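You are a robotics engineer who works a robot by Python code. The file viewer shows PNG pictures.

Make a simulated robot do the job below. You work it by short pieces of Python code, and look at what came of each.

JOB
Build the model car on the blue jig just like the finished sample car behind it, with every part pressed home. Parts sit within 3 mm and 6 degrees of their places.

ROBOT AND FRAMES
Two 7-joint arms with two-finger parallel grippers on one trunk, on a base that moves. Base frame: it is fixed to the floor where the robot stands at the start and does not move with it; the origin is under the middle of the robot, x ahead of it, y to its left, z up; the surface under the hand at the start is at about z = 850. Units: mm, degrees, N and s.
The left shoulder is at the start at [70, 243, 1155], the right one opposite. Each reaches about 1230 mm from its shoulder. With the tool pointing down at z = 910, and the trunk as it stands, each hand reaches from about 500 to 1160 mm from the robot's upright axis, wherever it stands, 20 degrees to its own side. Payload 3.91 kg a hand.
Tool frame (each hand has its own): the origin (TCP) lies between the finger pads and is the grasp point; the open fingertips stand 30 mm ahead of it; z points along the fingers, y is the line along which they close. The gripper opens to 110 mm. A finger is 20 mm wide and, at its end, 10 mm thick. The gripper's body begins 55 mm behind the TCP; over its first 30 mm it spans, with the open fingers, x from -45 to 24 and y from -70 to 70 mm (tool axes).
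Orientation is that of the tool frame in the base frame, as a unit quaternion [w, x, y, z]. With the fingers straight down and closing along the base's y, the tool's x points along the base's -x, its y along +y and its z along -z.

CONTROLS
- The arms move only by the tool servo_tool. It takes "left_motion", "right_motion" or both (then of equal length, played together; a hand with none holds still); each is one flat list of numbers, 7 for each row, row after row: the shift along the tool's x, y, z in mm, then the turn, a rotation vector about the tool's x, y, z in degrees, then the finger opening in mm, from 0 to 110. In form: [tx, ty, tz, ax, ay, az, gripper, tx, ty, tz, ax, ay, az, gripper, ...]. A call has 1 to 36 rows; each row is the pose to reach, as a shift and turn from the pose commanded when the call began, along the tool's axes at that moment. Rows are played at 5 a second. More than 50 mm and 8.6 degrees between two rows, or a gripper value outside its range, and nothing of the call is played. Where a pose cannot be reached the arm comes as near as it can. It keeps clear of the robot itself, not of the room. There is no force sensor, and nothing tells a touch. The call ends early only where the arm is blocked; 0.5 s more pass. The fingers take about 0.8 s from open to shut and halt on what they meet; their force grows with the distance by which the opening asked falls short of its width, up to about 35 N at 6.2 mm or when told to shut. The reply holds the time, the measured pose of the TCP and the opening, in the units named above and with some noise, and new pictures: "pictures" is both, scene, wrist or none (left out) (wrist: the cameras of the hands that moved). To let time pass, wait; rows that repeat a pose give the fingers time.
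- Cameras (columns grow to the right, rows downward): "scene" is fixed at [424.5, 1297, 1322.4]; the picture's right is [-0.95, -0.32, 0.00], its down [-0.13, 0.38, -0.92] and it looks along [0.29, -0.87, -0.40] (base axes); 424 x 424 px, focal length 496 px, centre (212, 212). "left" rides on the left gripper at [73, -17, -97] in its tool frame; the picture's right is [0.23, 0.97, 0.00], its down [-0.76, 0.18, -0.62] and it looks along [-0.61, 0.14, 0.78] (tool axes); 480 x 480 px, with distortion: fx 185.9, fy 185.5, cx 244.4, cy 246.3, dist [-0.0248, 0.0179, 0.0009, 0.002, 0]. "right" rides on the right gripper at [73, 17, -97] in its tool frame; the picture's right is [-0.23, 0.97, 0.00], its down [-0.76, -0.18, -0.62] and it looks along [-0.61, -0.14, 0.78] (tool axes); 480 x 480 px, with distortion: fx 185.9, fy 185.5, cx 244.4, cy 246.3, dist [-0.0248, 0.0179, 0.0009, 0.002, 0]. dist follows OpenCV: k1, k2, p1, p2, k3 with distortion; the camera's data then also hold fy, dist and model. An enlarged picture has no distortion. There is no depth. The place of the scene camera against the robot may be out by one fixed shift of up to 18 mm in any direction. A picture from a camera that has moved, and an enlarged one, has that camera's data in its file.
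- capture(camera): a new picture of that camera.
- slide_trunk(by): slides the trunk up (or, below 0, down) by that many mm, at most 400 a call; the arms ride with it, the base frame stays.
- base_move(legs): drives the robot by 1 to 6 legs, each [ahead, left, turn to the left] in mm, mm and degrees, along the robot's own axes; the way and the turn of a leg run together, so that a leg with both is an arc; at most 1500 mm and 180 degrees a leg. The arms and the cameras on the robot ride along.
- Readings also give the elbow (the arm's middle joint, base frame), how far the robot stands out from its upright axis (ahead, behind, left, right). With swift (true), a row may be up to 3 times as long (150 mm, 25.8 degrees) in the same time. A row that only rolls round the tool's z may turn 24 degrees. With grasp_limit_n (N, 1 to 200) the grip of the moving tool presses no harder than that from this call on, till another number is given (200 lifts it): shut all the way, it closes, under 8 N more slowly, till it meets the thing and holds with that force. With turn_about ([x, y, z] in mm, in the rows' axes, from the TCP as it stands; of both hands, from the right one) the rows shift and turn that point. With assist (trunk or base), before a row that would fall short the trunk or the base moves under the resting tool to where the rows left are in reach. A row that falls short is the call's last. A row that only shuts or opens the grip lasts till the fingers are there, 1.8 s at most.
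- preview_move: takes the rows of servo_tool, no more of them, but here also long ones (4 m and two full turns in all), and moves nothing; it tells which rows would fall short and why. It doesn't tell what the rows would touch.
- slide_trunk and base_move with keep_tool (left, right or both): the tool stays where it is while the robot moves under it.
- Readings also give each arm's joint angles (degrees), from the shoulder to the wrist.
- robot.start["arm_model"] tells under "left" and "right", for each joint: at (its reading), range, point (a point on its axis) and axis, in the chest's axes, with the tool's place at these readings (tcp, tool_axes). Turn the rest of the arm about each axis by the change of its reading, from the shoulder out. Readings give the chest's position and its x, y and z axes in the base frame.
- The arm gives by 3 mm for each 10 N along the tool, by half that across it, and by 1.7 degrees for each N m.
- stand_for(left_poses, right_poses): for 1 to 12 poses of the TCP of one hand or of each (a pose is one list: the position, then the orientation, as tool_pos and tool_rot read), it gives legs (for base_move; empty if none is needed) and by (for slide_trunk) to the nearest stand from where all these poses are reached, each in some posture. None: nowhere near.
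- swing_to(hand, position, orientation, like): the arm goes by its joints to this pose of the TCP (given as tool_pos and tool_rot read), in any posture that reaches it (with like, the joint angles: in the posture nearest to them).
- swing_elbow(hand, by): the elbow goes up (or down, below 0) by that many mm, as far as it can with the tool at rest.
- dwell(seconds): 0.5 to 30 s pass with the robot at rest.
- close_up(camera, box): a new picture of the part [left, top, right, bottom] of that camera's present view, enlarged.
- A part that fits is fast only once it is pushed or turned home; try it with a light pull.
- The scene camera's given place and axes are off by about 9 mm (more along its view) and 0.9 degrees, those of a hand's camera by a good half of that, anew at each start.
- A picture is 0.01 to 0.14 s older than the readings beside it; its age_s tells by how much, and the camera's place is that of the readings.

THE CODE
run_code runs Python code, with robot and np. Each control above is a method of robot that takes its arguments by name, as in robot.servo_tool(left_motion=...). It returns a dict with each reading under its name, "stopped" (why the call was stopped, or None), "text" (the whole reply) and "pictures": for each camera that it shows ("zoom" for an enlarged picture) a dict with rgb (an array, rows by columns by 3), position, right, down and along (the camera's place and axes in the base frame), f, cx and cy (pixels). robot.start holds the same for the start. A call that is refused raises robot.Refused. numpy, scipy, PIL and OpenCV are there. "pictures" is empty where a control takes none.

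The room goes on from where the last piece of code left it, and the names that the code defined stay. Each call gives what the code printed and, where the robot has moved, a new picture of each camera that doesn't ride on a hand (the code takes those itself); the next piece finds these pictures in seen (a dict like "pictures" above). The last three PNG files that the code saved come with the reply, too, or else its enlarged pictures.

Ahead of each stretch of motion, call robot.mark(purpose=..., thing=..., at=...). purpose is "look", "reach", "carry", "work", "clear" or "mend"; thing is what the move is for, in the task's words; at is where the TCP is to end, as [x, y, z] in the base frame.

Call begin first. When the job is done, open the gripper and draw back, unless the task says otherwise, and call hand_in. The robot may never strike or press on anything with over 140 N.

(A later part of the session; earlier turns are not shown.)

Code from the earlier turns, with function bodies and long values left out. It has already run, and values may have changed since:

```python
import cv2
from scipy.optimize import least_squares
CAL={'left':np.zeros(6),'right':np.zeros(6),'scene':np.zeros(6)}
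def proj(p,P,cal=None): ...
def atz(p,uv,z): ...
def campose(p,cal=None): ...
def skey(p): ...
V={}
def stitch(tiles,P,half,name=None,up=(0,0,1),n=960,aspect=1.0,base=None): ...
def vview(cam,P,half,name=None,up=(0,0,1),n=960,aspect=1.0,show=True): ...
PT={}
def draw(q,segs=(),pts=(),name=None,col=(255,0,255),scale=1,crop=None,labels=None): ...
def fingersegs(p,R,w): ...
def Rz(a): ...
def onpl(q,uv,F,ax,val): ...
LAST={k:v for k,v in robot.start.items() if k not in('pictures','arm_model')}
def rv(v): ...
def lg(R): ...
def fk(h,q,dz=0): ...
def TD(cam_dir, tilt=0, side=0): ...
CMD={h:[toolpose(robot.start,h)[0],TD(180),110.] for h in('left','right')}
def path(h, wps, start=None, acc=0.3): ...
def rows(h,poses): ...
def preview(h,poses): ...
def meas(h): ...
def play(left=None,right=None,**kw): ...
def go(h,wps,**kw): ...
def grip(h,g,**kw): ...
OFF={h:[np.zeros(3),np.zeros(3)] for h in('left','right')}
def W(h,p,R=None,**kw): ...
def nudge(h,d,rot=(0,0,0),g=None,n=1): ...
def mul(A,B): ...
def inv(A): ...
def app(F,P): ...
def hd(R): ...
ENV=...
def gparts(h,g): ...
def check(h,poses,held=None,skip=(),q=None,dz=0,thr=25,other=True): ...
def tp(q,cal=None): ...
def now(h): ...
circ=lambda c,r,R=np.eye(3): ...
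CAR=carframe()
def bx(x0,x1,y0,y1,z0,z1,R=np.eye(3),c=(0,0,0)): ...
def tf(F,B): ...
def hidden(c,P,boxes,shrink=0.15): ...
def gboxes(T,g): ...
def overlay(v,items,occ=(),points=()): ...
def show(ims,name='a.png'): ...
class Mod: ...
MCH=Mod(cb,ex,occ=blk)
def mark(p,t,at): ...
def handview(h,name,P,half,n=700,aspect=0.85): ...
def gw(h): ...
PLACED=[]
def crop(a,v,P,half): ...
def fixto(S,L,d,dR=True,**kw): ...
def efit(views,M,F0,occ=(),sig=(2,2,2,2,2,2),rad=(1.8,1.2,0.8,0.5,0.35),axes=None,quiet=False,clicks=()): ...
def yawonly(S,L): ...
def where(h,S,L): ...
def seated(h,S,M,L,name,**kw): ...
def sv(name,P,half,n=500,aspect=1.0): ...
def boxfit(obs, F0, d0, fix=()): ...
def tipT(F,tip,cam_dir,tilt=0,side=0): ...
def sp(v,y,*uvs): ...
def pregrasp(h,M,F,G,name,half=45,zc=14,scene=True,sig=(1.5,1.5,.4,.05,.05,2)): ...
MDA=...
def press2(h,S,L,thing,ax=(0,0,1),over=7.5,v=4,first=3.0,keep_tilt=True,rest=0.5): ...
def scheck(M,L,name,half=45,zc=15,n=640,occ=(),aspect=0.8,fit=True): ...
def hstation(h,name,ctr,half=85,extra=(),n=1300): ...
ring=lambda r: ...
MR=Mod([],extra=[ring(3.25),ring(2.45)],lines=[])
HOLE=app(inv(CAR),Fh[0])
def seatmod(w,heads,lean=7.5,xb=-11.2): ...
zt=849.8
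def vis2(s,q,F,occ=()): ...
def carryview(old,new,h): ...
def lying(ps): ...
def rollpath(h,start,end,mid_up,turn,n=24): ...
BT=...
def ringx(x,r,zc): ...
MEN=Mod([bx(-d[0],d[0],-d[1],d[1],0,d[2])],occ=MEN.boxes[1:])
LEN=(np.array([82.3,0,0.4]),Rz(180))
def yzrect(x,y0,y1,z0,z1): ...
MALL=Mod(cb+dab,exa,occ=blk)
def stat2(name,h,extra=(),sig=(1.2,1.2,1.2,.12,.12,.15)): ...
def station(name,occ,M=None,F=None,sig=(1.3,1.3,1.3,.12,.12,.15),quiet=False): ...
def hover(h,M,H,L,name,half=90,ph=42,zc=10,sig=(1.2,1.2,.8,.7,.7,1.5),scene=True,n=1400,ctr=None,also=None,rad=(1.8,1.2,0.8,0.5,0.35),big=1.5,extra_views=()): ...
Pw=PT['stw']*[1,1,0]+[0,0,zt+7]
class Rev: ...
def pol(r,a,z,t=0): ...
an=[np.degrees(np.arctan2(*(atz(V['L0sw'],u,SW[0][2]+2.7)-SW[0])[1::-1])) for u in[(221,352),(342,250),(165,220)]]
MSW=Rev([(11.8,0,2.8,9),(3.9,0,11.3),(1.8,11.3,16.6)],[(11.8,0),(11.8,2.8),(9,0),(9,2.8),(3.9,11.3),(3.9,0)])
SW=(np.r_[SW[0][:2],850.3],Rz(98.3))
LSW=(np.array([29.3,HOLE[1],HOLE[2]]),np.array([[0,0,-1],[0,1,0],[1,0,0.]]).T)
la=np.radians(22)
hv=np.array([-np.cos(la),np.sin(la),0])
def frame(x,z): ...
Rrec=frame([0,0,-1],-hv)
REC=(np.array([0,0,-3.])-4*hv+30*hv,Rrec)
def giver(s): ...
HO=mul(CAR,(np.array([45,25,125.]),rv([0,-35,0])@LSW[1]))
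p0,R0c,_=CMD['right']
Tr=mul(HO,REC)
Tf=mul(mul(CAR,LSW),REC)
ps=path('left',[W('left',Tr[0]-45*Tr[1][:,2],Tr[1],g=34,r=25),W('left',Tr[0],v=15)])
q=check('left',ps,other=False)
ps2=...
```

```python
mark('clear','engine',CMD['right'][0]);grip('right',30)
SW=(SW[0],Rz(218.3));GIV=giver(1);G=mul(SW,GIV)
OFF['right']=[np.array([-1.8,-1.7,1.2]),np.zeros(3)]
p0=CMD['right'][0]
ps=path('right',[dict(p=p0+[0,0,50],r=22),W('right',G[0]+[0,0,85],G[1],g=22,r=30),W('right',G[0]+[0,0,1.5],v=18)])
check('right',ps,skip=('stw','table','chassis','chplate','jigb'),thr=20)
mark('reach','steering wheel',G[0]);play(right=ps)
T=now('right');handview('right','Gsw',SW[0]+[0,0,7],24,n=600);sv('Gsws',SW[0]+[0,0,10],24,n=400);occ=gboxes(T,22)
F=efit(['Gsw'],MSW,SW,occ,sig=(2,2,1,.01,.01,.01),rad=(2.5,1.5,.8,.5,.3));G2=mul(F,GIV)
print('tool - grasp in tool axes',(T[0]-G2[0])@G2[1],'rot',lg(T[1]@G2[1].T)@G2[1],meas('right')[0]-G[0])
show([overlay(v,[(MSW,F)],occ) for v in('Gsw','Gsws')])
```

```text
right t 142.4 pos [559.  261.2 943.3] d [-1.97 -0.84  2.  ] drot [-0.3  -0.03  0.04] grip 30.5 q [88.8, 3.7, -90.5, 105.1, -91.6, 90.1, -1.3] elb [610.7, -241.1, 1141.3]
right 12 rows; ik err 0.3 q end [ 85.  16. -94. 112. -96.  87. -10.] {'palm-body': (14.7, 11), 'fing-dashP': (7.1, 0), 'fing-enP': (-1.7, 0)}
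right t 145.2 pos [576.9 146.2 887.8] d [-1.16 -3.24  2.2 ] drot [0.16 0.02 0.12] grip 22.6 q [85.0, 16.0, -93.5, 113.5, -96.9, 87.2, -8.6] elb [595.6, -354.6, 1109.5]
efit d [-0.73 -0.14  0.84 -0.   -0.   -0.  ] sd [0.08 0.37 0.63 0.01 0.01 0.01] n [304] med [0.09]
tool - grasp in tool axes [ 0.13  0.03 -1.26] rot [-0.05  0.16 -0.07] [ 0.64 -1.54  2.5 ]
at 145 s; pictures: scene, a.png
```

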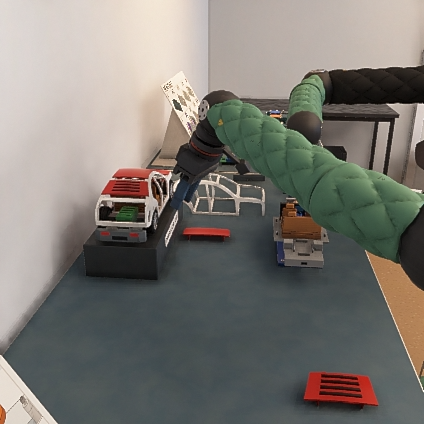

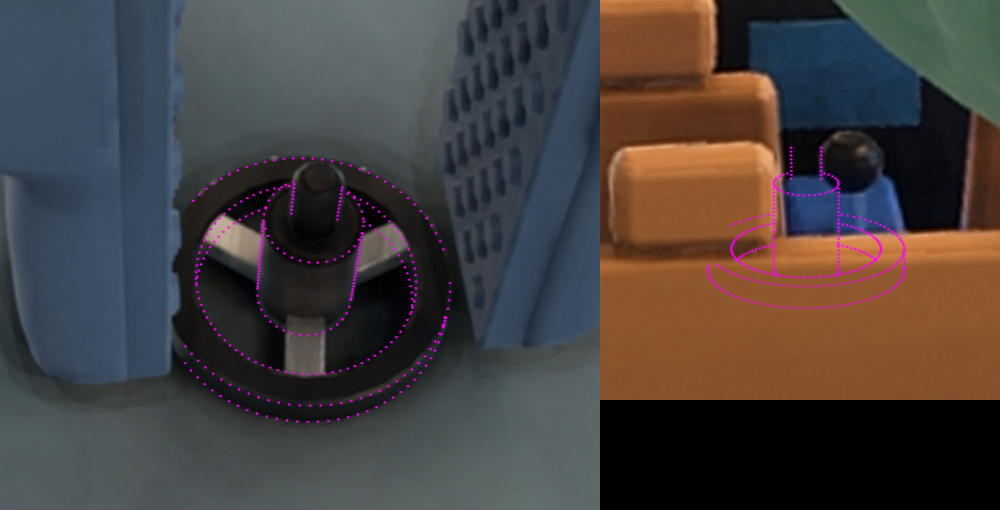

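```python
ps=nudge('right',[0,0,-1.0]);ps+=[(ps[-1][0],ps[-1][1],0)]
play(right=ps,grasp_limit_n=20)
T=now('right');handview('right','Isw',SW[0]+[0,0,7],24,n=600);occ=gboxes(T,gw('right'))
F=efit(['Isw'],MSW,F,occ,sig=(2,2,1,1,1,.01),rad=(2.5,1.5,.8,.5,.3));HR=mul(inv(T),F);print(HR[0],inv(GIV)[0],lg(HR[1]@GIV[1]))
show([overlay('Isw',[(MSW,F)],occ)],'b.png');ENV.pop('stw',None)
Tg=mul(HO,GIV);p0=CMD['right'][0]
psR=path('right',[dict(p=p0+[0,0,90],r=45),W('right',Tg[0],Tg[1])])
OFF['left']=[np.array([-2.0,-1.2,0.6]),np.zeros(3)]
psL=path('left',[W('left',Tr[0]-75*Tr[1][:,2]+[25,0,0],Tr[1],g=36,r=30),W('left',Tr[0]-28*Tr[1][:,2],v=20)])
n=max(len(psL),len(psR));psR2=psR+[psR[-1]]*(n+2-len(psR));psL2=[tuple(CMD['left'])]*(n+2-len(psL))+psL
from scipy.spatial import cKDTree
def mutual(psL,psR):
    o=[]
    for (p,R,g),(p2,R2,g2) in zip(psL,psR):
        A=np.vstack(list(gparts('left',max(g,8)).values()))@R.T+p;B=np.vstack(list(gparts('right',max(g2,8)).values()))@R2.T+p2;o.append(round(cKDTree(A).query(B)[0].min()))
    return o
print(mutual(psL2,psR2));check('left',psL,other=False)
print(robot.preview_move(left_motion=rows('left',psL2),right_motion=rows('right',psR2))['text'])
```

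```text
right t 146.5 pos [577.1 147.7 886. ] d [-0.96 -1.74  1.4 ] drot [0.05 0.25 0.12] grip 6.5 q [85.0, 15.9, -93.6, 113.3, -96.8, 87.3, -8.7] elb [598.8, -355.1, 1110.4]
efit d [ 0.27 -0.58  0.02 -0.48 -0.31 -0.  ] sd [0.14 0.45 0.81 0.8  0.73 0.01] n [72] med [0.08]
[-1.47 -0.14 36.03] [ 0.  0. 35.] [-0.3  -0.68  0.14]
[146, 144, 146, 153, 156, 159, 158, 148, 139, 129, 108, 91, 77, 66, 52, 35, 18, 12]
left 16 rows; ik err 0.3 q end [ 65.  71. -55. 117. 126. -87. -37.] {'fing-sample': (20.2, 0)}
every row is in reach
at 147 s; pictures: scene, b.png
```

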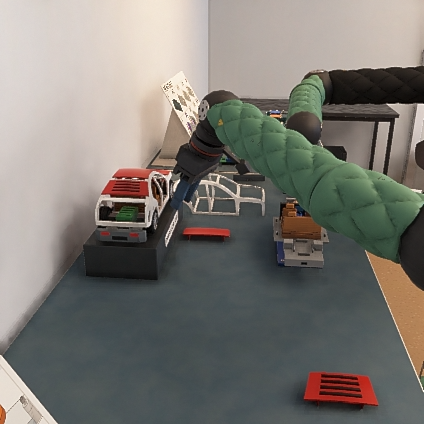

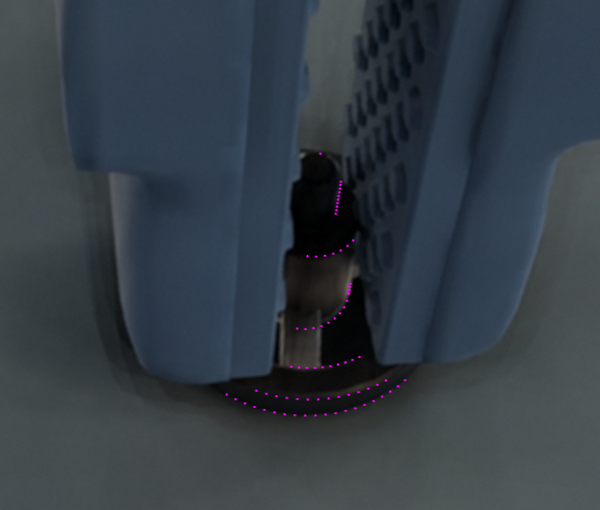

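```python
mark('carry','steering wheel',Tr[0]);play(left=psL2,right=psR2)
TL=now('left');TR=now('right');Fw=mul(TR,HR)
handview('left','Wl',Fw[0],30,n=700);sv('Ws',Fw[0],30,n=500)
occ=gboxes(TL,36)+gboxes(TR,7.5)
F=efit(['Wl'],MSW,Fw,occ,sig=(2,2,2,1,1,1),rad=(3,2,1.2,.8,.5,.3));G2=mul(F,REC)
print('tool - grasp in tool axes',(TL[0]-G2[0])@G2[1],'rot',lg(TL[1]@G2[1].T)@G2[1])
show([overlay(v,[(MSW,F)],occ) for v in('Wl','Ws')])
```

```text
left t 150.4 pos [ 592.5  322.6 1066.9] d [-1.1  -1.82  1.93] drot [ 0.35 -0.13 -0.17] grip 36.7 q [66.9, 71.7, -55.2, 118.8, 126.2, -87.3, -35.8] elb [260.0, 744.0, 1095.9]
right t 150.4 pos [ 584.9  259.8 1046.3] d [-1.83 -2.3   1.14] drot [ 0.    0.14 -0.12] grip 6.5 q [73.9, 17.9, -72.0, 112.5, -88.0, 53.5, -82.2] elb [576.1, -375.3, 1017.5]
efit d [-0.06  0.23  0.36  0.05  0.1   0.13] sd [0.14 1.4  0.64 0.56 0.9  0.81] n [196] med [0.11]
tool - grasp in tool axes [ -2.48  -1.26 -30.59] rot [-0.39 -0.07 -0.36]
at 150 s; pictures: scene, a.png
```

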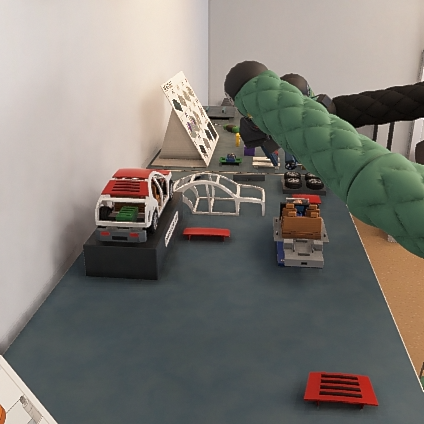

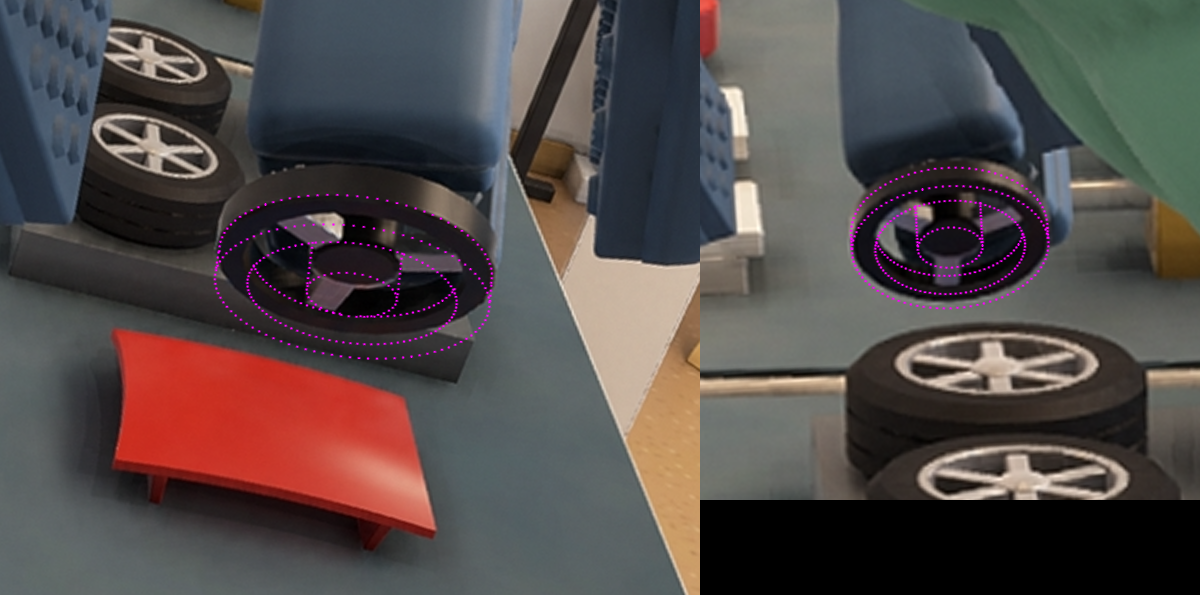

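```python
F=efit(['Wl'],MSW,Fw,occ,sig=(3,3,3,1,1,1),rad=(.7,.5,.3),clicks=[('Wl',(0,0,0),(356,265))])
Fb=efit(['Wl','Ws'],MSW,F,occ,sig=(3,3,3,1,1,1),rad=(.9,.6,.4,.3))
for f in(Fw,F,Fb):
    G2=mul(f,REC);print('tool - grasp in tool axes',(TL[0]-G2[0])@G2[1],'rot',lg(TL[1]@G2[1].T)@G2[1])
print(meas('left')[0]-TL[0],meas('right')[0]-TR[0])
handview('right','Wr',Fw[0]-10*TL[1][:,2],40,n=500)
show([overlay('Wl',[(MSW,Fb)],occ)[100:400,180:560],overlay('Ws',[(MSW,Fb)],occ)[100:400,100:400],draw(V['Wr'],fingersegs(TL[0],TL[1],38))])
```

```text
efit d [0.5  0.09 2.93 0.09 0.14 0.17] sd [0.12 1.6  0.72 0.62 0.9  0.79] n [302] med [0.09]
efit d [ 0.06  1.09  0.43 -0.04  0.13  0.2 ] sd [0.09 0.51 0.2  0.42 0.87 0.73] n [303, 210] med [0.08, 0.17]
tool - grasp in tool axes [ -2.5   -1.43 -30.99] rot [-0.39 -0.06 -0.53]
tool - grasp in tool axes [ -0.78  -1.01 -28.57] rot [-0.39 -0.09 -0.3 ]
tool - grasp in tool axes [ -1.5   -0.9  -27.58] rot [-0.39  0.01 -0.08]
[-0.1  -0.7  -0.93] [ 0.36 -0.39  0.79]
at 150 s; pictures: a.png
```

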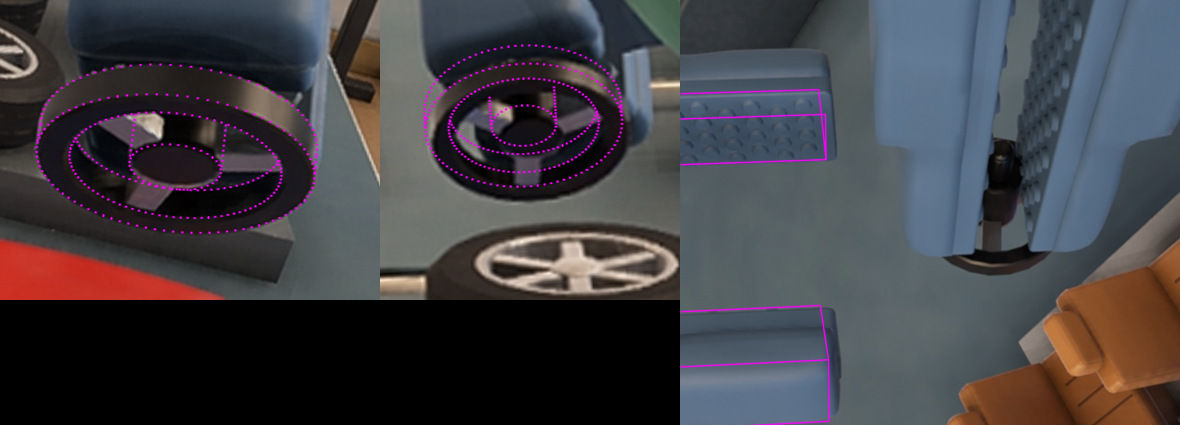

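```python
p0,R0c,_=CMD['left'];mark('reach','steering wheel',G2[0])
go('left',[dict(p=p0+TL[1]@[1.4,1.1,29.3],v=12)])
TL=now('left');TR=now('right');Fw=mul(TL,inv(REC))
handview('left','Wl2',Fw[0],26,n=600);handview('right','Wr',Fw[0],30,n=500)
occ=gboxes(TL,36)+gboxes(TR,7.5)
show([overlay('Wl2',[(MSW,Fw)],occ),V['Wr']['rgb']]);print(LAST['stopped'])
```

```text
left t 151.5 pos [ 586.3  307.3 1042.7] d [-0.79 -0.75  1.21] drot [ 0.24 -0.07 -0.26] grip 36.7 q [65.0, 71.3, -55.9, 120.6, 124.4, -84.8, -35.4] elb [260.9, 745.9, 1086.1]
None
at 151 s; pictures: scene, a.png
```

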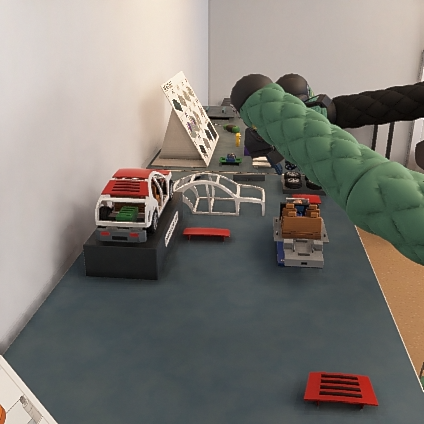

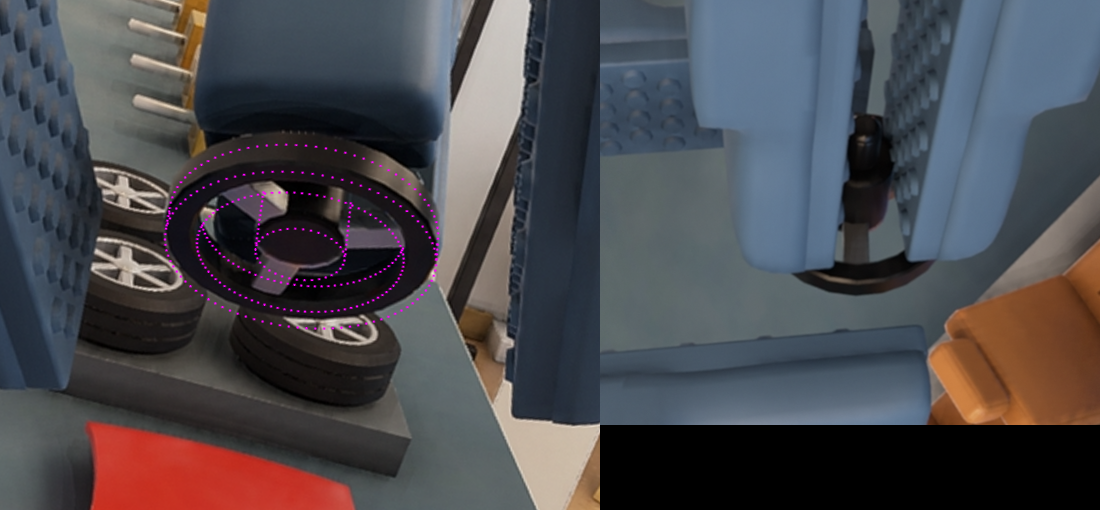

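```python
grip('left',0,grasp_limit_n=25)
mark('clear','steering wheel',TR[0]);grip('right',18,grasp_limit_n=200)
p0,R0c,_=CMD['right']
G=tipT(BT,[0,0,12],90,12)
OFF['right']=[np.array([-1.5,-2.0,1.5]),np.zeros(3)]
psR=path('right',[dict(p=p0-40*R0c[:,2],r=20,v=30),W('right',[800,60,1060],TD(198,12),g=50,r=60),W('right',G[0]-90*G[1][:,2],G[1],g=72,r=35),W('right',G[0]-20*G[1][:,2],v=22)])
check('right',psR,skip=('batt',),thr=35);print(preview('right',psR))
print(mutual([tuple(CMD['left'][:2])+(23.5,)]*8,psR[:8]))
```

```text
left t 152.4 pos [ 586.3  307.6 1042.9] d [-0.79 -0.45  1.41] drot [ 0.06  0.11 -0.21] grip 22.9 q [65.0, 71.3, -55.9, 120.6, 124.5, -84.8, -35.4] elb [260.9, 745.9, 1086.1]
right t 153.1 pos [ 585.2  260.7 1046. ] d [-1.53 -1.4   0.84] drot [-0.02  0.19 -0.22] grip 17.9 q [74.1, 17.9, -72.5, 112.4, -87.8, 53.0, -82.3] elb [576.9, -374.5, 1021.4]
right 20 rows; ik err 0.3 q end [  86.    5.  -90.   53.  -99.   77. -150.] {'fing-table': (29.3, 19), 'palm-wall': (30.2, 19), 'fing-body': (32.9, 14), 'cam-body': (33.5, 19), 'hand-ohand': (10.5, 0)}
every row is in reach
[7, 29, 47, 63, 84, 110, 139, 169]
at 153 s; pictures: scene
```

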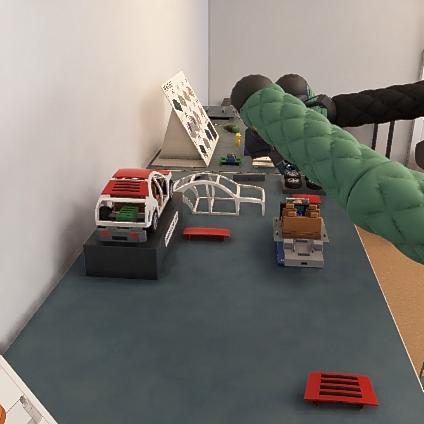

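```python
go('right',[dict(p=p0-42*R0c[:,2],v=30)])
TL=now('left');TR=now('right');Fw=mul(TL,inv(REC))
handview('left','Wl3',app(Fw,[0,0,4]),24,n=600);handview('right','Wr3',app(Fw,[0,0,4]),30,n=700);sv('Ws3',app(Fw,[0,0,4]),24,n=400)
show([V['Wl3']['rgb'],draw(V['Wr3'],fingersegs(TL[0],TL[1],24.9))])
```

```text
right t 154.2 pos [ 593.1  228.3 1071.3] d [-1.14 -0.23  2.05] drot [-0.02  0.19 -0.22] grip 17.9 q [74.9, 20.9, -70.2, 113.8, -84.5, 54.9, -83.6] elb [572.1, -405.1, 1034.9]
at 154 s; pictures: scene, a.png
```

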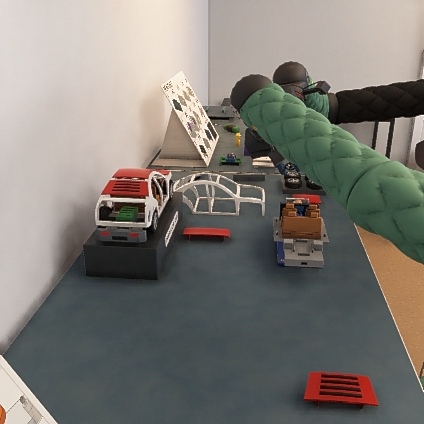

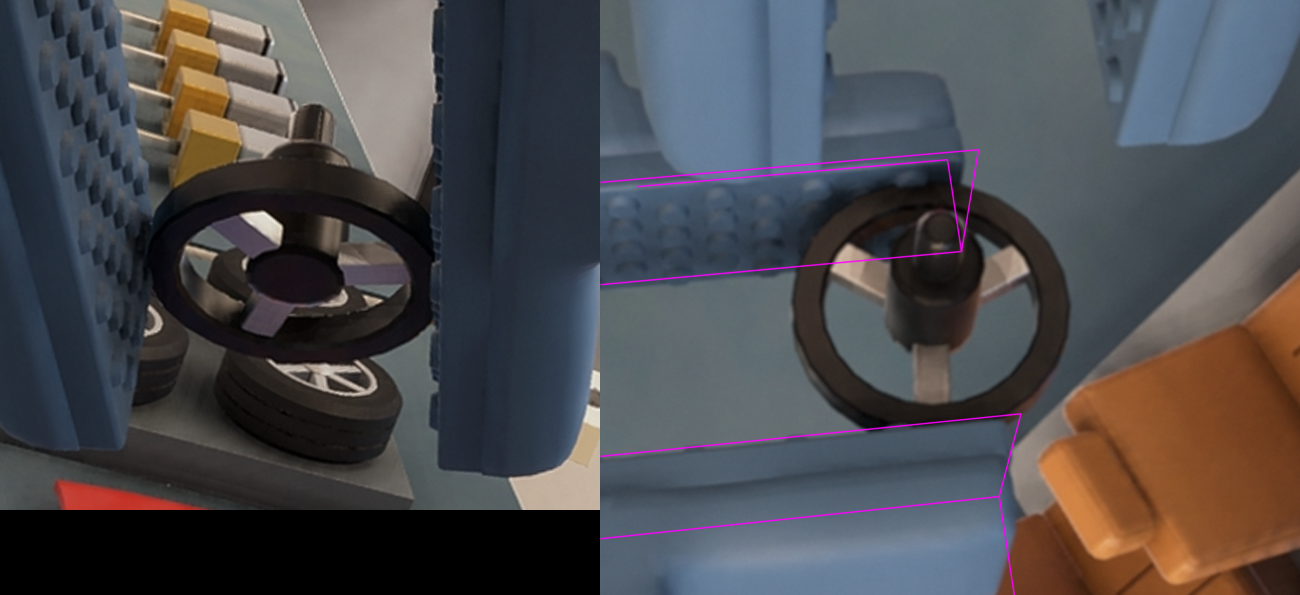

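```python
def tie(view,obs,sig=1.5):
    k=skey(V[view]);CAL.pop(k,None)
    def res(x):
        c=dict(CAL);c[k]=np.r_[x,0,0,0];return np.r_[np.concatenate([(proj(V[view],P,c)-np.array(uv))/2 for P,uv in obs]),x/sig]
    s=least_squares(res,np.zeros(3));CAL[k]=np.r_[s.x,0,0,0];print('tie',s.x,s.fun[:-3]*2)
ya=12.45 if np.linalg.norm(proj(V['Wr3'],app(TL,[-10,12.45,30]))-[378,150])<30 else -12.45
tie('Wr3',[(app(TL,[-9.6,ya,29.7]),(364,152)),(app(TL,[-9.6,-ya,29.7]),(410,419))])
occ=gboxes(TL,23)+gboxes(TR,18)
F=efit(['Wl3','Wr3'],MSW,Fw,occ,sig=(2,2,2,2,2,3),rad=(.7,.5,.3),clicks=[('Wl3',(0,0,0),(294,278)),('Wr3',(0,0,16.9),(337,230)),('Wr3',(9*np.cos(np.radians(240)),9*np.sin(np.radians(240)),2.6),(333,402))][:2])
HL=mul(inv(TL),F);print(HL[0],inv(REC)[0],lg(HL[1]@REC[1]))
print([onpl(V['Wr3'],u,F,2,2.6) for u in[(333,400),(240,255),(422,255)]])
show([overlay('Wl3',[(MSW,F)],occ,points=[app(F,[0,0,16.9])])[60:400,100:500],overlay('Wr3',[(MSW,F)],occ)[130:470,150:520]])
```

```text
tie [ 0.03  0.1  -1.24] [ 2.17  0.91 -1.94 -0.88]
efit d [ 0.37 -0.1   1.22 -0.67 -0.26 -0.37] sd [0.07 0.1  0.06 0.56 1.78 1.36] n [302, 312] med [0.11, 0.12]
[-3.85 -0.02 25.04] [-3. -0. 26.] [ 0.12 -0.53  0.6 ]
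[array([-4.1 , -7.89,  2.6 ]), array([-4.57,  7.59,  2.6 ]), array([9.33, 0.22, 2.6 ])]
at 154 s; pictures: a.png
```

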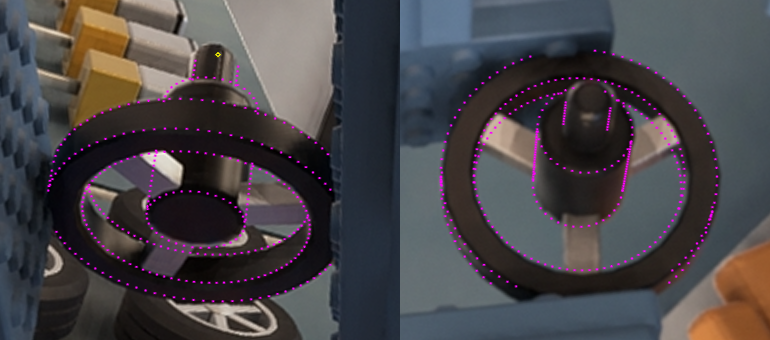

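```python
Tf=mul(mul(CAR,LSW),inv(HL));pre=Tf[0]+CAR[1]@[-9,0,0]
OFF['left']=[np.array([-1.9,-1.0,0.9]),np.zeros(3)]
psL=path('left',[W('left',pre-55*Tf[1][:,2],Tf[1],r=18),W('left',pre-3*Tf[1][:,2],v=12)])
check('left',psL,app(HL,MSW.pts()),other=False,thr=10,skip=('chassis',))
psR=path('right',[W('right',[800,60,1065],TD(198,12),g=50,r=60),W('right',G[0]-90*G[1][:,2],G[1],g=72,r=35),W('right',G[0]-22*G[1][:,2],v=22)])
check('right',psR,skip=('batt',),thr=30,other=False)
n=max(len(psL)+2,len(psR));psL2=[tuple(CMD['left'])]*2+psL;psL2+=[psL[-1]]*(n-len(psL2));psR2=psR+[psR[-1]]*(n-len(psR))
print(mutual([(p,R,23) for p,R,g in psL2[:8]],psR2[:8]))
pvw=robot.preview_move(left_motion=rows('left',psL2),right_motion=rows('right',psR2))['text'];print(pvw)
if 'short' not in pvw:
    mark('carry','steering wheel',Tf[0]);play(left=psL2,right=psR2)
    S=hover('left',MSW,HL,LSW,'Hsw',half=80,ph=24,zc=8,ctr=[25,10,20],sig=(.3,.3,.3,.5,.5,.5),n=1600,rad=(.7,.5,.3),scene=2)
```

```text
left 12 rows; ik err 0.3 q end [  69.   63.  -68.  119.  104. -106.  -19.] {'held-dashP': (3.5, 10), 'fing-knob': (9.7, 11), 'fing-s2P': (8.2, 11), 'held-s2P': (5.3, 11), 'fing-s2B': (2.1, 11)}
right 19 rows; ik err 0.3 q end [  86.    6.  -89.   53.  -99.   77. -150.] {}
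[44, 53, 69, 93, 114, 133, 155, 170]
every row is in reach
left t 158.5 pos [583.4 318.2 957.8] d [-0.59 -0.94  1.  ] drot [-0.19  0.17  0.07] grip 22.7 q [71.4, 64.0, -69.3, 121.0, 105.5, -105.4, -17.5] elb [328.2, 714.9, 1082.0]
right t 158.5 pos [1011.5   93.   913.7] d [-1.61 -2.36  2.54] drot [-0.17  0.13  0.03] grip 71.8 q [86.9, 7.5, -89.3, 56.9, -99.5, 78.0, -147.8] elb [606.7, -279.4, 1125.7]
efit d [-0.01 -0.6  -0.24 -0.01 -0.02 -0.01] sd [0.3  0.05 0.21 0.11 0.1  0.08] n [387] med [0.05]
efit d [-0.03  0.06  0.01  0.    0.31  0.06] sd [0.18 0.12 0.24 0.5  0.39 0.41] n [285] med [0.09]
PART err in car frame [-9.15  1.01  2.03] rot [-0.23  0.28 -0.01] | off [-2.01 -0.87  0.1 ] hold [-3.82  0.04 25.01]
at 158 s; pictures: scene, a.png
```

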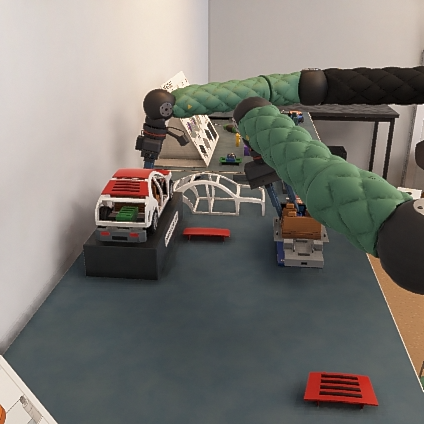

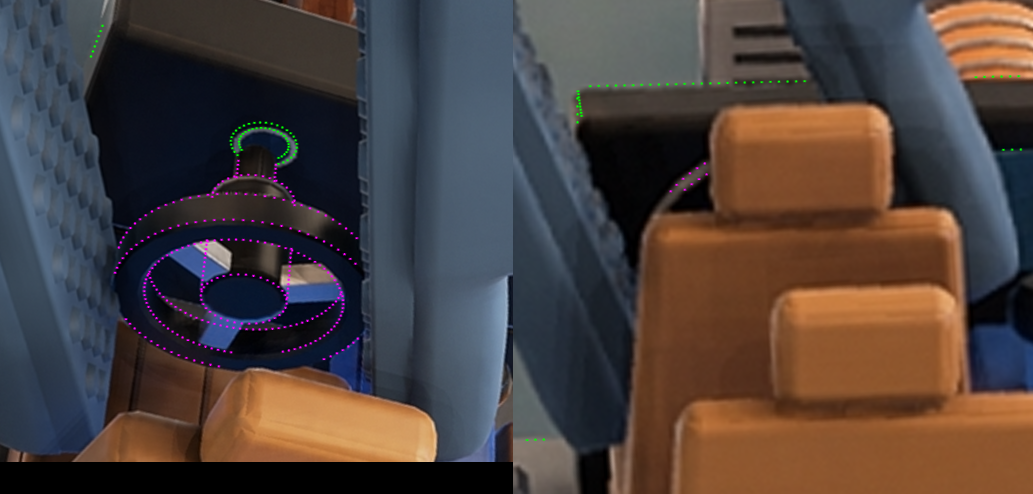

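```python
mark('work','steering wheel',Tf[0])
go('left',[fixto(S,LSW,[-7.2,-0.1,0],dR=False,v=3,r=0.5),fixto(S,LSW,[-3.4,-0.1,0],dR=False,v=2)])
S=hover('left',MSW,S['H'],LSW,'Hsw2',half=80,ph=22,zc=8,ctr=[25,10,20],sig=(.5,.5,.5,1,2,1),n=1600,rad=(.9,.5,.3),scene=False)
```

```text
left t 159.3 pos [583.  312.4 956.1] d [-1.16 -0.88  1.33] drot [-0.19  0.17  0.07] grip 22.7 q [71.3, 63.5, -69.3, 121.1, 105.4, -105.2, -17.0] elb [331.1, 713.2, 1076.3]
efit d [ 1.1  -0.18  0.35 -0.04  0.03  0.06] sd [0.27 0.05 0.21 0.12 0.11 0.08] n [413] med [0.03]
efit d [-0.06 -0.    0.03  0.    0.63  0.16] sd [0.28 0.14 0.38 1.   0.56 0.61] n [303] med [0.06]
PART err in car frame [-4.87 -0.17  0.32] rot [-0.2   0.92  0.17] | off [-2.39  0.48  0.39] hold [-3.75  0.02 24.98]
at 159 s; pictures: scene, a.png
```

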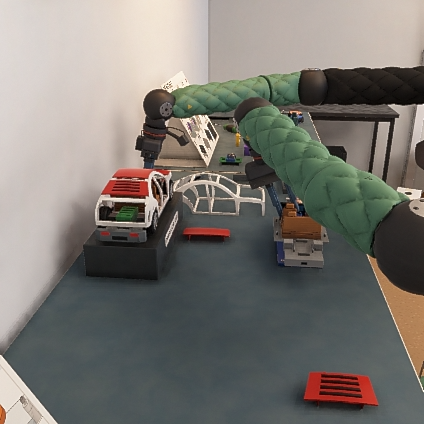

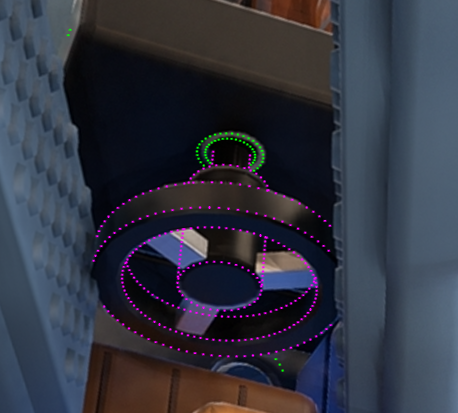

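```python
def gam(a,g=0.5):return np.clip((a/255.)**g*300,0,255).astype(np.uint8)
Ph=app(CAR,HOLE);u_=tuple(-S['T'][1][:,2]-0.5*S['T'][1][:,0])
a=stitch(V['Hsw']['tiles'],Ph,9,'t1',up=u_,n=500);b=stitch(V['Hsw2']['tiles'],Ph,9,'t2',up=u_,n=500)
b2=dict(b);b2['rgb']=gam(b['rgb']);V['t3']=b2
show([gam(a['rgb']),gam(b['rgb']),overlay('t3',[(MSW,S['Fp']),(MR,mul(CAR,(HOLE,np.eye(3))))])])
```

```text
at 159 s; pictures: a.png
```

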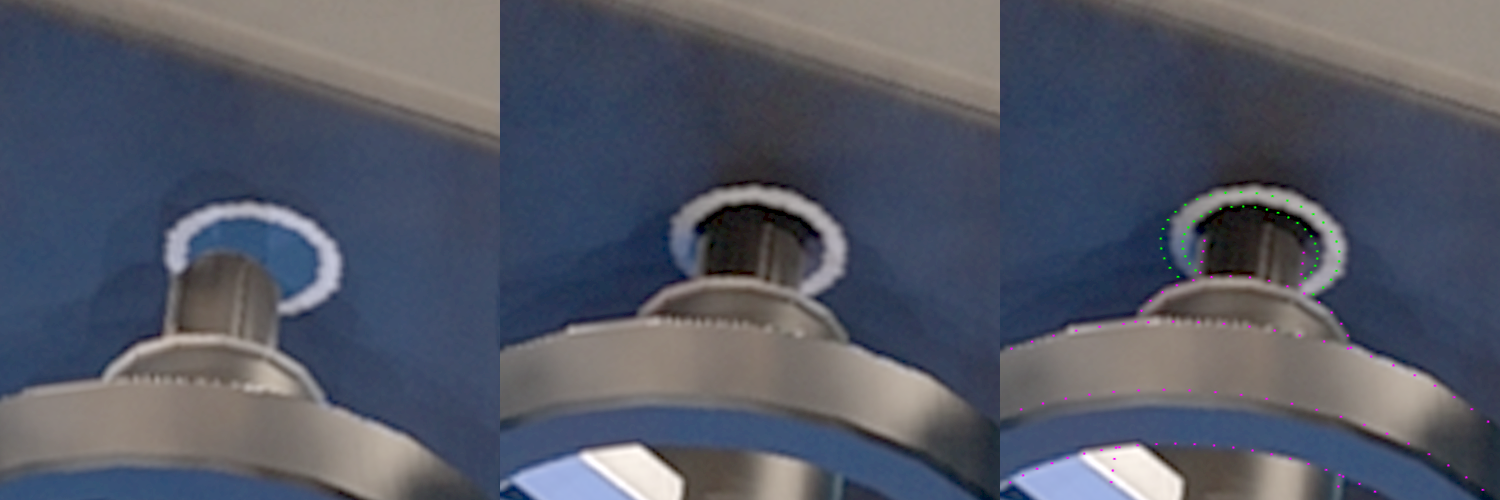

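```python
Pq=app(CAR,[22,24,32]);a=stitch(V['Hsws']['tiles'],Pq,24,'t1',n=600);b=sv('t2',Pq,24,n=600)
def shift(a,b,box,m=40):
    x0,y0,x1,y1=box;t=a[y0:y1,x0:x1].astype(np.float32);B=cv2.copyMakeBorder(b,m,m,m,m,cv2.BORDER_REPLICATE).astype(np.float32)
    r=cv2.matchTemplate(B[y0:y1+2*m,x0:x1+2*m],t,cv2.TM_CCOEFF_NORMED);j,i=np.unravel_index(r.argmax(),r.shape)
    f=lambda u,v,w:0.5*(u-w)/(u-2*v+w)
    return np.array([i-m+f(*r[j,i-1:i+2]),j-m+f(*r[j-1:j+2,i])]),r.max()
show([gam(a['rgb'],.7),gam(b['rgb'],.7)])
J=np.array([proj(b,Pq+CAR[1][:,i])-proj(b,Pq) for i in range(3)]);print(J)
```

```text
[[ -0.84  -4.59]
 [-12.47   0.31]
 [  0.   -11.62]]
at 159 s; pictures: a.png
```

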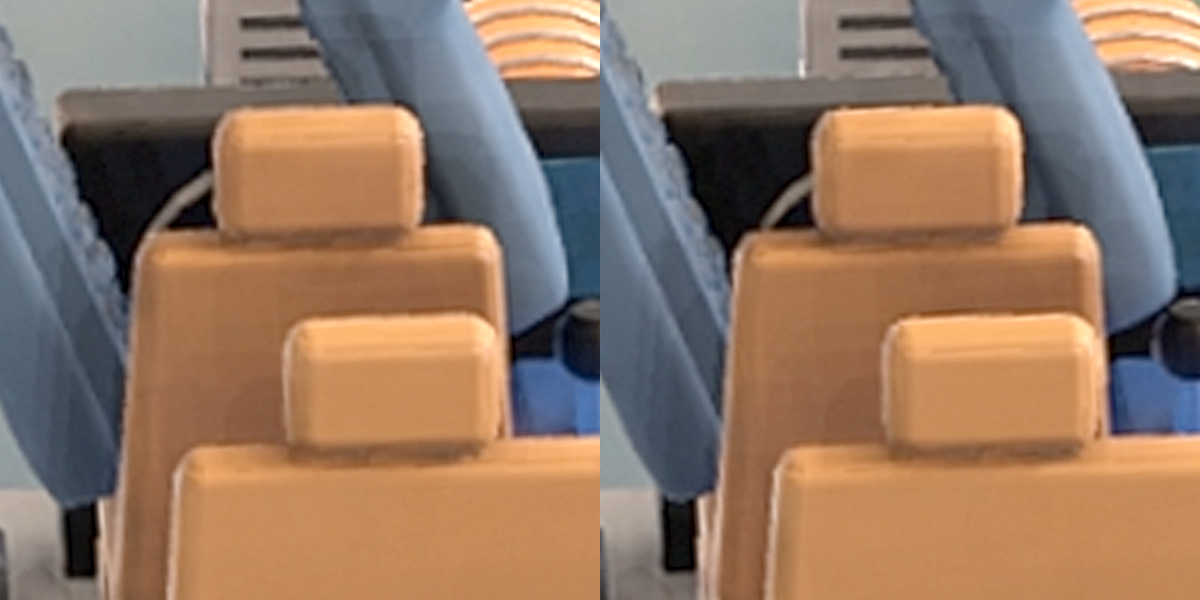

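```python
play(left=nudge('left',CAR[1]@[2.5,0,0.1],n=2))
c=sv('t4',Pq,24,n=500);T=now('left');handview('left','Hsw3',Ph,16,n=600)
show([gam(c['rgb'],.7),gam(V['Hsw3']['rgb'],.6)]);where('left',S,LSW)
```

```text
left t 159.9 pos [583.4 308.7 956.7] d [-1.31 -2.15  1.83] drot [-0.19  0.17  0.07] grip 22.7 q [71.4, 63.2, -69.3, 121.1, 105.4, -105.3, -16.7] elb [333.8, 710.8, 1078.9]
  part by camera pose [-1.43 -0.41  1.25] by reading [0.5  0.32 1.87] give [ 0.94 -0.23  0.84]
at 160 s; pictures: scene, a.png
```

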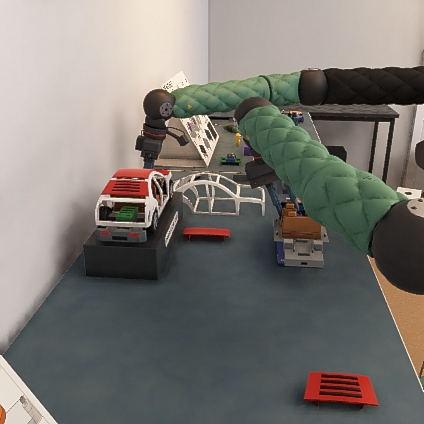

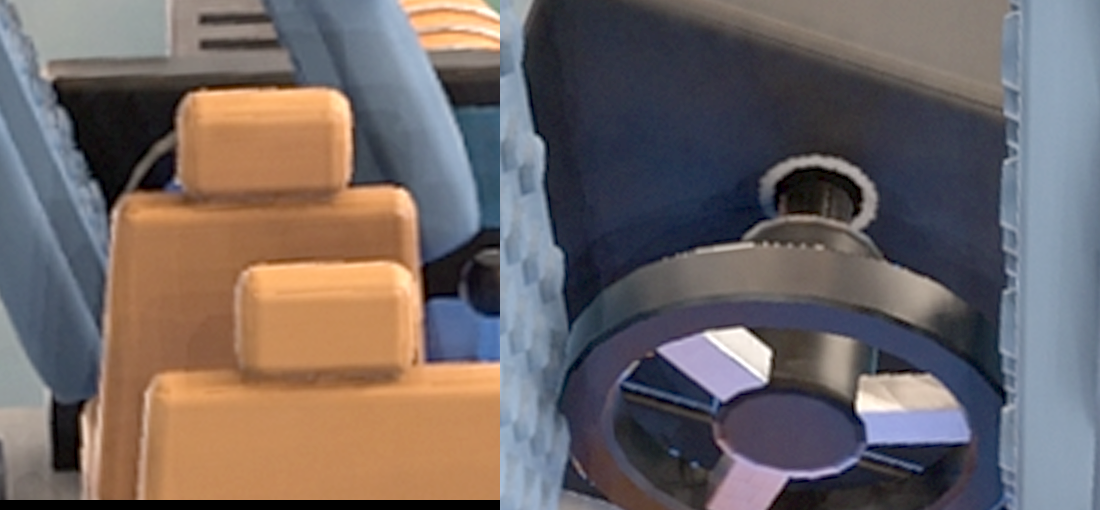

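```python
Gs=tipT(CAR,[45.7,-27,29],-90,20)
psL=nudge('left',CAR[1]@[-6.5,0,0],n=3)
p0=CMD['right'][0]
psR=path('right',[dict(p=p0+[-20,-20,140],r=60),W('right',[760,120,1075],TD(195,16),g=40,r=60),W('right',Gs[0]-75*Gs[1][:,2],Gs[1],g=24,r=30),W('right',Gs[0]-22*Gs[1][:,2],v=18)])
full=psR+path('right',[W('right',Gs[0])],start=psR[-1])
check('right',full,skip=('batt',),thr=25)
print(mutual([tuple(CMD['left'][:2])+(23,)]*8,full[-8:]));print(preview('right',full))
```

```text
right 24 rows; ik err 0.3 q end [  92.    1.  -93.  113. -109.   90.  -79.] {'fing-chassis': (11.6, 23), 'fing-chplate': (15.6, 23), 'fing-shift': (17.0, 23), 'fing-dashP': (6.7, 23), 'fing-knob': (14.2, 23), 'fing-s1P': (9.6, 23), 'fing-s1B': (15.2, 23), 'fing-enP': (1.2, 23), 'hand-ohand': (18.1, 23)}
[39, 47, 46, 35, 28, 25, 18, 15]
every row is in reach
at 160 s; pictures: scene
```

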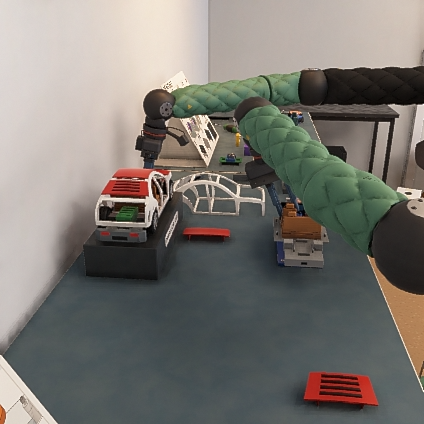

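```python
import inspect
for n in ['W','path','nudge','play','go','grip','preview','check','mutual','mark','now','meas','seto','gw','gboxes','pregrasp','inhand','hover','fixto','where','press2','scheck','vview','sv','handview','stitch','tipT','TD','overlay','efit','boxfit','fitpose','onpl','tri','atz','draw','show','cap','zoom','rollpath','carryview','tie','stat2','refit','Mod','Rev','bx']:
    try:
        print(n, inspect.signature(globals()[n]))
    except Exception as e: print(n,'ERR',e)
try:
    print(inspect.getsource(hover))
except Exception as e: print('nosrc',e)
print(now('left'),now('right'),gw('left'),gw('right'))
print(list(V.keys()))
print(ENV)
```

```text
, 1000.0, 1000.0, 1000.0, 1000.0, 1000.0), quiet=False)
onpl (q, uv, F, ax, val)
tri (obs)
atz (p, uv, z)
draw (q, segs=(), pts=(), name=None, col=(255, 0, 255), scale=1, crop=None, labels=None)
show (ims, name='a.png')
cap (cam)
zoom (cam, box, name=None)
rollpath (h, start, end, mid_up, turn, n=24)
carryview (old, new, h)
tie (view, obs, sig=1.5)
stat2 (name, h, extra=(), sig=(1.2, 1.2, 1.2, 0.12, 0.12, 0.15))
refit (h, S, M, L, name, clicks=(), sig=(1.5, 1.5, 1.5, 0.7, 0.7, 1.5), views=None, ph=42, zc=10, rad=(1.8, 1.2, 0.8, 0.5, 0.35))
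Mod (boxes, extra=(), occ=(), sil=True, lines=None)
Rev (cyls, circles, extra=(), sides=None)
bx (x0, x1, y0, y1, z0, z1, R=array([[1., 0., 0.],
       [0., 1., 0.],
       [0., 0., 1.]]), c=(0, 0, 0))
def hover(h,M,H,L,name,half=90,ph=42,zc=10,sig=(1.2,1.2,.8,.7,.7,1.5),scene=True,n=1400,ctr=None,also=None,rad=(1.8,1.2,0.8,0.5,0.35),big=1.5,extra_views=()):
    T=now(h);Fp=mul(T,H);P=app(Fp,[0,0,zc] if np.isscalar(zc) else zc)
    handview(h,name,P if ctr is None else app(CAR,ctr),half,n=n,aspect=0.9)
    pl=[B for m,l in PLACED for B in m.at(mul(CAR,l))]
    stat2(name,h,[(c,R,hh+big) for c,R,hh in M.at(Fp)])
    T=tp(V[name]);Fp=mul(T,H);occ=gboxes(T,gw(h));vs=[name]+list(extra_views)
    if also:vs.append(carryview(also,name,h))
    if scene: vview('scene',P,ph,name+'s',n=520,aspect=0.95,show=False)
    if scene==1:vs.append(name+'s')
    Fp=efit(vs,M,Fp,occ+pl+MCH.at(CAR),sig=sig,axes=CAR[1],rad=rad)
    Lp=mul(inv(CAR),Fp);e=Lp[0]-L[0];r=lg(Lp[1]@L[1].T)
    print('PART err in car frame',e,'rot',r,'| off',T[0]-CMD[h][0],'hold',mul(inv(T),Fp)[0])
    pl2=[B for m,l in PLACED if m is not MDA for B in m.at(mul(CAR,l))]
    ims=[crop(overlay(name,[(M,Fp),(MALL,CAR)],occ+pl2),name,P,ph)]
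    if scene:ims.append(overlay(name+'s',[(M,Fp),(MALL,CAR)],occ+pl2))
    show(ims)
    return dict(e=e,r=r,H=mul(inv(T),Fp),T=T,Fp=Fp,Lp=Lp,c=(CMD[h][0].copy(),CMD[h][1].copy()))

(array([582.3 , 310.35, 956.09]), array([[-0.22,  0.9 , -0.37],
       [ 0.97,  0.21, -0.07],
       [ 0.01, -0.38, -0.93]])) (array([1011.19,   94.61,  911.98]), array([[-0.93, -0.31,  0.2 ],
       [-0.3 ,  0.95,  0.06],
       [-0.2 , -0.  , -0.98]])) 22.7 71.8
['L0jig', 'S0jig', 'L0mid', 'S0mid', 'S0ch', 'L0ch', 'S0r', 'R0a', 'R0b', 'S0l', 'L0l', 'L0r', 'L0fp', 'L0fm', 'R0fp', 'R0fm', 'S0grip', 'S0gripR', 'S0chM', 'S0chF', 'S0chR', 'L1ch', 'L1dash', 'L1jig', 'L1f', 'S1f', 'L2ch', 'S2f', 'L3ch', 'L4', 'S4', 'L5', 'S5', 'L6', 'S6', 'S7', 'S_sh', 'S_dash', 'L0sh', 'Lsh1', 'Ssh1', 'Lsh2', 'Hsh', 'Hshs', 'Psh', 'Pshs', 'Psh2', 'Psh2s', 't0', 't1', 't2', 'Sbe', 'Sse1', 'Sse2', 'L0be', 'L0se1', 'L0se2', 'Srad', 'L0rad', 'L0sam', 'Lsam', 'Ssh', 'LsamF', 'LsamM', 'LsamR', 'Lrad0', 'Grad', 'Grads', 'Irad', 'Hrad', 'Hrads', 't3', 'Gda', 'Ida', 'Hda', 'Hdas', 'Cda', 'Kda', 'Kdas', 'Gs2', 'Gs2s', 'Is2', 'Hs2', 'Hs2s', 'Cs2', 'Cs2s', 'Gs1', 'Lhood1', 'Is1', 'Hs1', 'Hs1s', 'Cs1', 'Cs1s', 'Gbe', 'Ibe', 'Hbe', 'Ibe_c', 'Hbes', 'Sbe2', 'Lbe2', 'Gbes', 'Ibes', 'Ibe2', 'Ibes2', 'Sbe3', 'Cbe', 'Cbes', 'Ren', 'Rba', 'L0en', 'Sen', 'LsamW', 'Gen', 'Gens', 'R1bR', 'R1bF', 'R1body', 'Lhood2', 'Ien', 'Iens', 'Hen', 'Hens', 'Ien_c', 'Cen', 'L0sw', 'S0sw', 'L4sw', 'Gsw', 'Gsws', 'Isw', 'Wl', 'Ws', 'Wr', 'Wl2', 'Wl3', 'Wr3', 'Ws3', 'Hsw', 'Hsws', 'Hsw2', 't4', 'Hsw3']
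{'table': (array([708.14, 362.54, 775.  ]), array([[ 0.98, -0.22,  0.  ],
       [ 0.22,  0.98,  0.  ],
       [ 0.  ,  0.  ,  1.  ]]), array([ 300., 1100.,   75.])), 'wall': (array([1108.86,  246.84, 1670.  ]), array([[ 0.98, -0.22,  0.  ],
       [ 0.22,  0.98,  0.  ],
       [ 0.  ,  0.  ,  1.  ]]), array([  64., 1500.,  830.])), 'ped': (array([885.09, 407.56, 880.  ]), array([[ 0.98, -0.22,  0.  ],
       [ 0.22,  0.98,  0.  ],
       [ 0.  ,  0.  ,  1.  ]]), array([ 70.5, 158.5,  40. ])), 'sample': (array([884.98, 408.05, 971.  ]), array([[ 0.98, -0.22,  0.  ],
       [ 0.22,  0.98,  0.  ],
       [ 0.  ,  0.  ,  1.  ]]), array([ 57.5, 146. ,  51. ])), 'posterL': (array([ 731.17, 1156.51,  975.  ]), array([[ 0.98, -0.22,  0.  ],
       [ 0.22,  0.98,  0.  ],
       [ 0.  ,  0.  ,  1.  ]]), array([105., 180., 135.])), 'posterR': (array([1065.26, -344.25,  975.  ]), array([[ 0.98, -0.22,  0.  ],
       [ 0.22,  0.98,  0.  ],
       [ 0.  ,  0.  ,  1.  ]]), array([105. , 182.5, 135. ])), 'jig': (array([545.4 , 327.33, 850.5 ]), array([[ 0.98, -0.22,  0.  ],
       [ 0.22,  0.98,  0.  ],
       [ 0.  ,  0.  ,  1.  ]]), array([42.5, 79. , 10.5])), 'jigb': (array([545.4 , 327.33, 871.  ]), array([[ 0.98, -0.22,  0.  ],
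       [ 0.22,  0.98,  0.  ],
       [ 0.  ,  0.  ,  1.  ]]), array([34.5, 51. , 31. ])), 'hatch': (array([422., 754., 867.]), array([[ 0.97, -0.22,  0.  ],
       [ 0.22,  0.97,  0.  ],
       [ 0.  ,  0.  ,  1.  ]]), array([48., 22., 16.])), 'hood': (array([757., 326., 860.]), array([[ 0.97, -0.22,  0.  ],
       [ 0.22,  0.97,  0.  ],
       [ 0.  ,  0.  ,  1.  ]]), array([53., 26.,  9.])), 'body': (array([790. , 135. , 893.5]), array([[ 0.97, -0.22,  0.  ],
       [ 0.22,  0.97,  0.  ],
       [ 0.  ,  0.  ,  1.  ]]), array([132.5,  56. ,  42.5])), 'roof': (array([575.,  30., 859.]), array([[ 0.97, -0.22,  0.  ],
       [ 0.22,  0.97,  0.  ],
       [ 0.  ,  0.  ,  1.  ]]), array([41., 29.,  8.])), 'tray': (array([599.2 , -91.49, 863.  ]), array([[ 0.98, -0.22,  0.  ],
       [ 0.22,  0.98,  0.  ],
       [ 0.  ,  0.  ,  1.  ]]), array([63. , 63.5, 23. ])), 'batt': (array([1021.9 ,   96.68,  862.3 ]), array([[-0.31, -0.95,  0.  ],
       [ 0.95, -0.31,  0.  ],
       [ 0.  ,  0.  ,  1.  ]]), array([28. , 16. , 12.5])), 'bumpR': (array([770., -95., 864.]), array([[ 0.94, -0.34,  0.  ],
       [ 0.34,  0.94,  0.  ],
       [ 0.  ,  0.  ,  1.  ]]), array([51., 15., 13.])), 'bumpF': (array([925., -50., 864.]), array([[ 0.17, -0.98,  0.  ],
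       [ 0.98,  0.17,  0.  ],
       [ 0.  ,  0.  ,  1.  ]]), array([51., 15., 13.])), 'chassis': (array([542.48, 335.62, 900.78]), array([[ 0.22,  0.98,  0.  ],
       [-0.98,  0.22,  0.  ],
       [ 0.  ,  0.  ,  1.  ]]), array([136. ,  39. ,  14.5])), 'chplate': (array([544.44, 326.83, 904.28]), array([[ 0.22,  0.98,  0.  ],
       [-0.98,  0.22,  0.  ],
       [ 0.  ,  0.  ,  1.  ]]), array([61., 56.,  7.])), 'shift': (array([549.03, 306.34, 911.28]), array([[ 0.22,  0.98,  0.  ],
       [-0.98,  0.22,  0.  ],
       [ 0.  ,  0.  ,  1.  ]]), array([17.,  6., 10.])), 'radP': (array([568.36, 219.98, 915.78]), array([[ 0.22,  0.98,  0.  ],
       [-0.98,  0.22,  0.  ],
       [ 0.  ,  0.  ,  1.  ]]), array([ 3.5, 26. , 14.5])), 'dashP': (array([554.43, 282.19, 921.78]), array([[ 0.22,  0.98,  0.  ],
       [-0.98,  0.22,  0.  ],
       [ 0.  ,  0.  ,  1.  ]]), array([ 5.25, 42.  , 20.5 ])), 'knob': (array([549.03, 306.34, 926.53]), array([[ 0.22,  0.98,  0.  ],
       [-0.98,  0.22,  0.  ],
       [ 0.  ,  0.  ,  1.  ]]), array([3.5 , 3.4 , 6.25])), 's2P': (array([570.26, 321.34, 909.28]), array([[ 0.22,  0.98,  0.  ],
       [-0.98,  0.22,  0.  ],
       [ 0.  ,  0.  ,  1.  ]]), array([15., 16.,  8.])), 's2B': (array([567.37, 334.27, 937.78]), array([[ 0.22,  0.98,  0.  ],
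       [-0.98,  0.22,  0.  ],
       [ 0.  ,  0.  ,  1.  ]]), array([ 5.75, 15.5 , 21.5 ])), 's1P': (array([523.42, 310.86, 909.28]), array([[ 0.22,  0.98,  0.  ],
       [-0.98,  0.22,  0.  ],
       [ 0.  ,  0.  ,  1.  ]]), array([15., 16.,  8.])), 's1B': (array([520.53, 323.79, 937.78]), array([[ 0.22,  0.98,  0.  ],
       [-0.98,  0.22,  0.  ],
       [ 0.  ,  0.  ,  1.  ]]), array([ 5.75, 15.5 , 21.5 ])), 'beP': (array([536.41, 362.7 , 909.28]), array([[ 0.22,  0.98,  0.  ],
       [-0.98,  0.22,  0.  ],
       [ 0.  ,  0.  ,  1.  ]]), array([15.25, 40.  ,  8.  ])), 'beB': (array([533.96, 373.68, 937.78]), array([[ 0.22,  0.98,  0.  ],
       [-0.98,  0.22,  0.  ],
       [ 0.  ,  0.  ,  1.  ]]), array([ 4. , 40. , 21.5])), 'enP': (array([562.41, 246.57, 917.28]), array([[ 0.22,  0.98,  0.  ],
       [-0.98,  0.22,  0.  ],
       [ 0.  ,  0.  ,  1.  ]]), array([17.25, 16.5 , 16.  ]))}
at 160 s; pictures: none, as the robot has not moved
```

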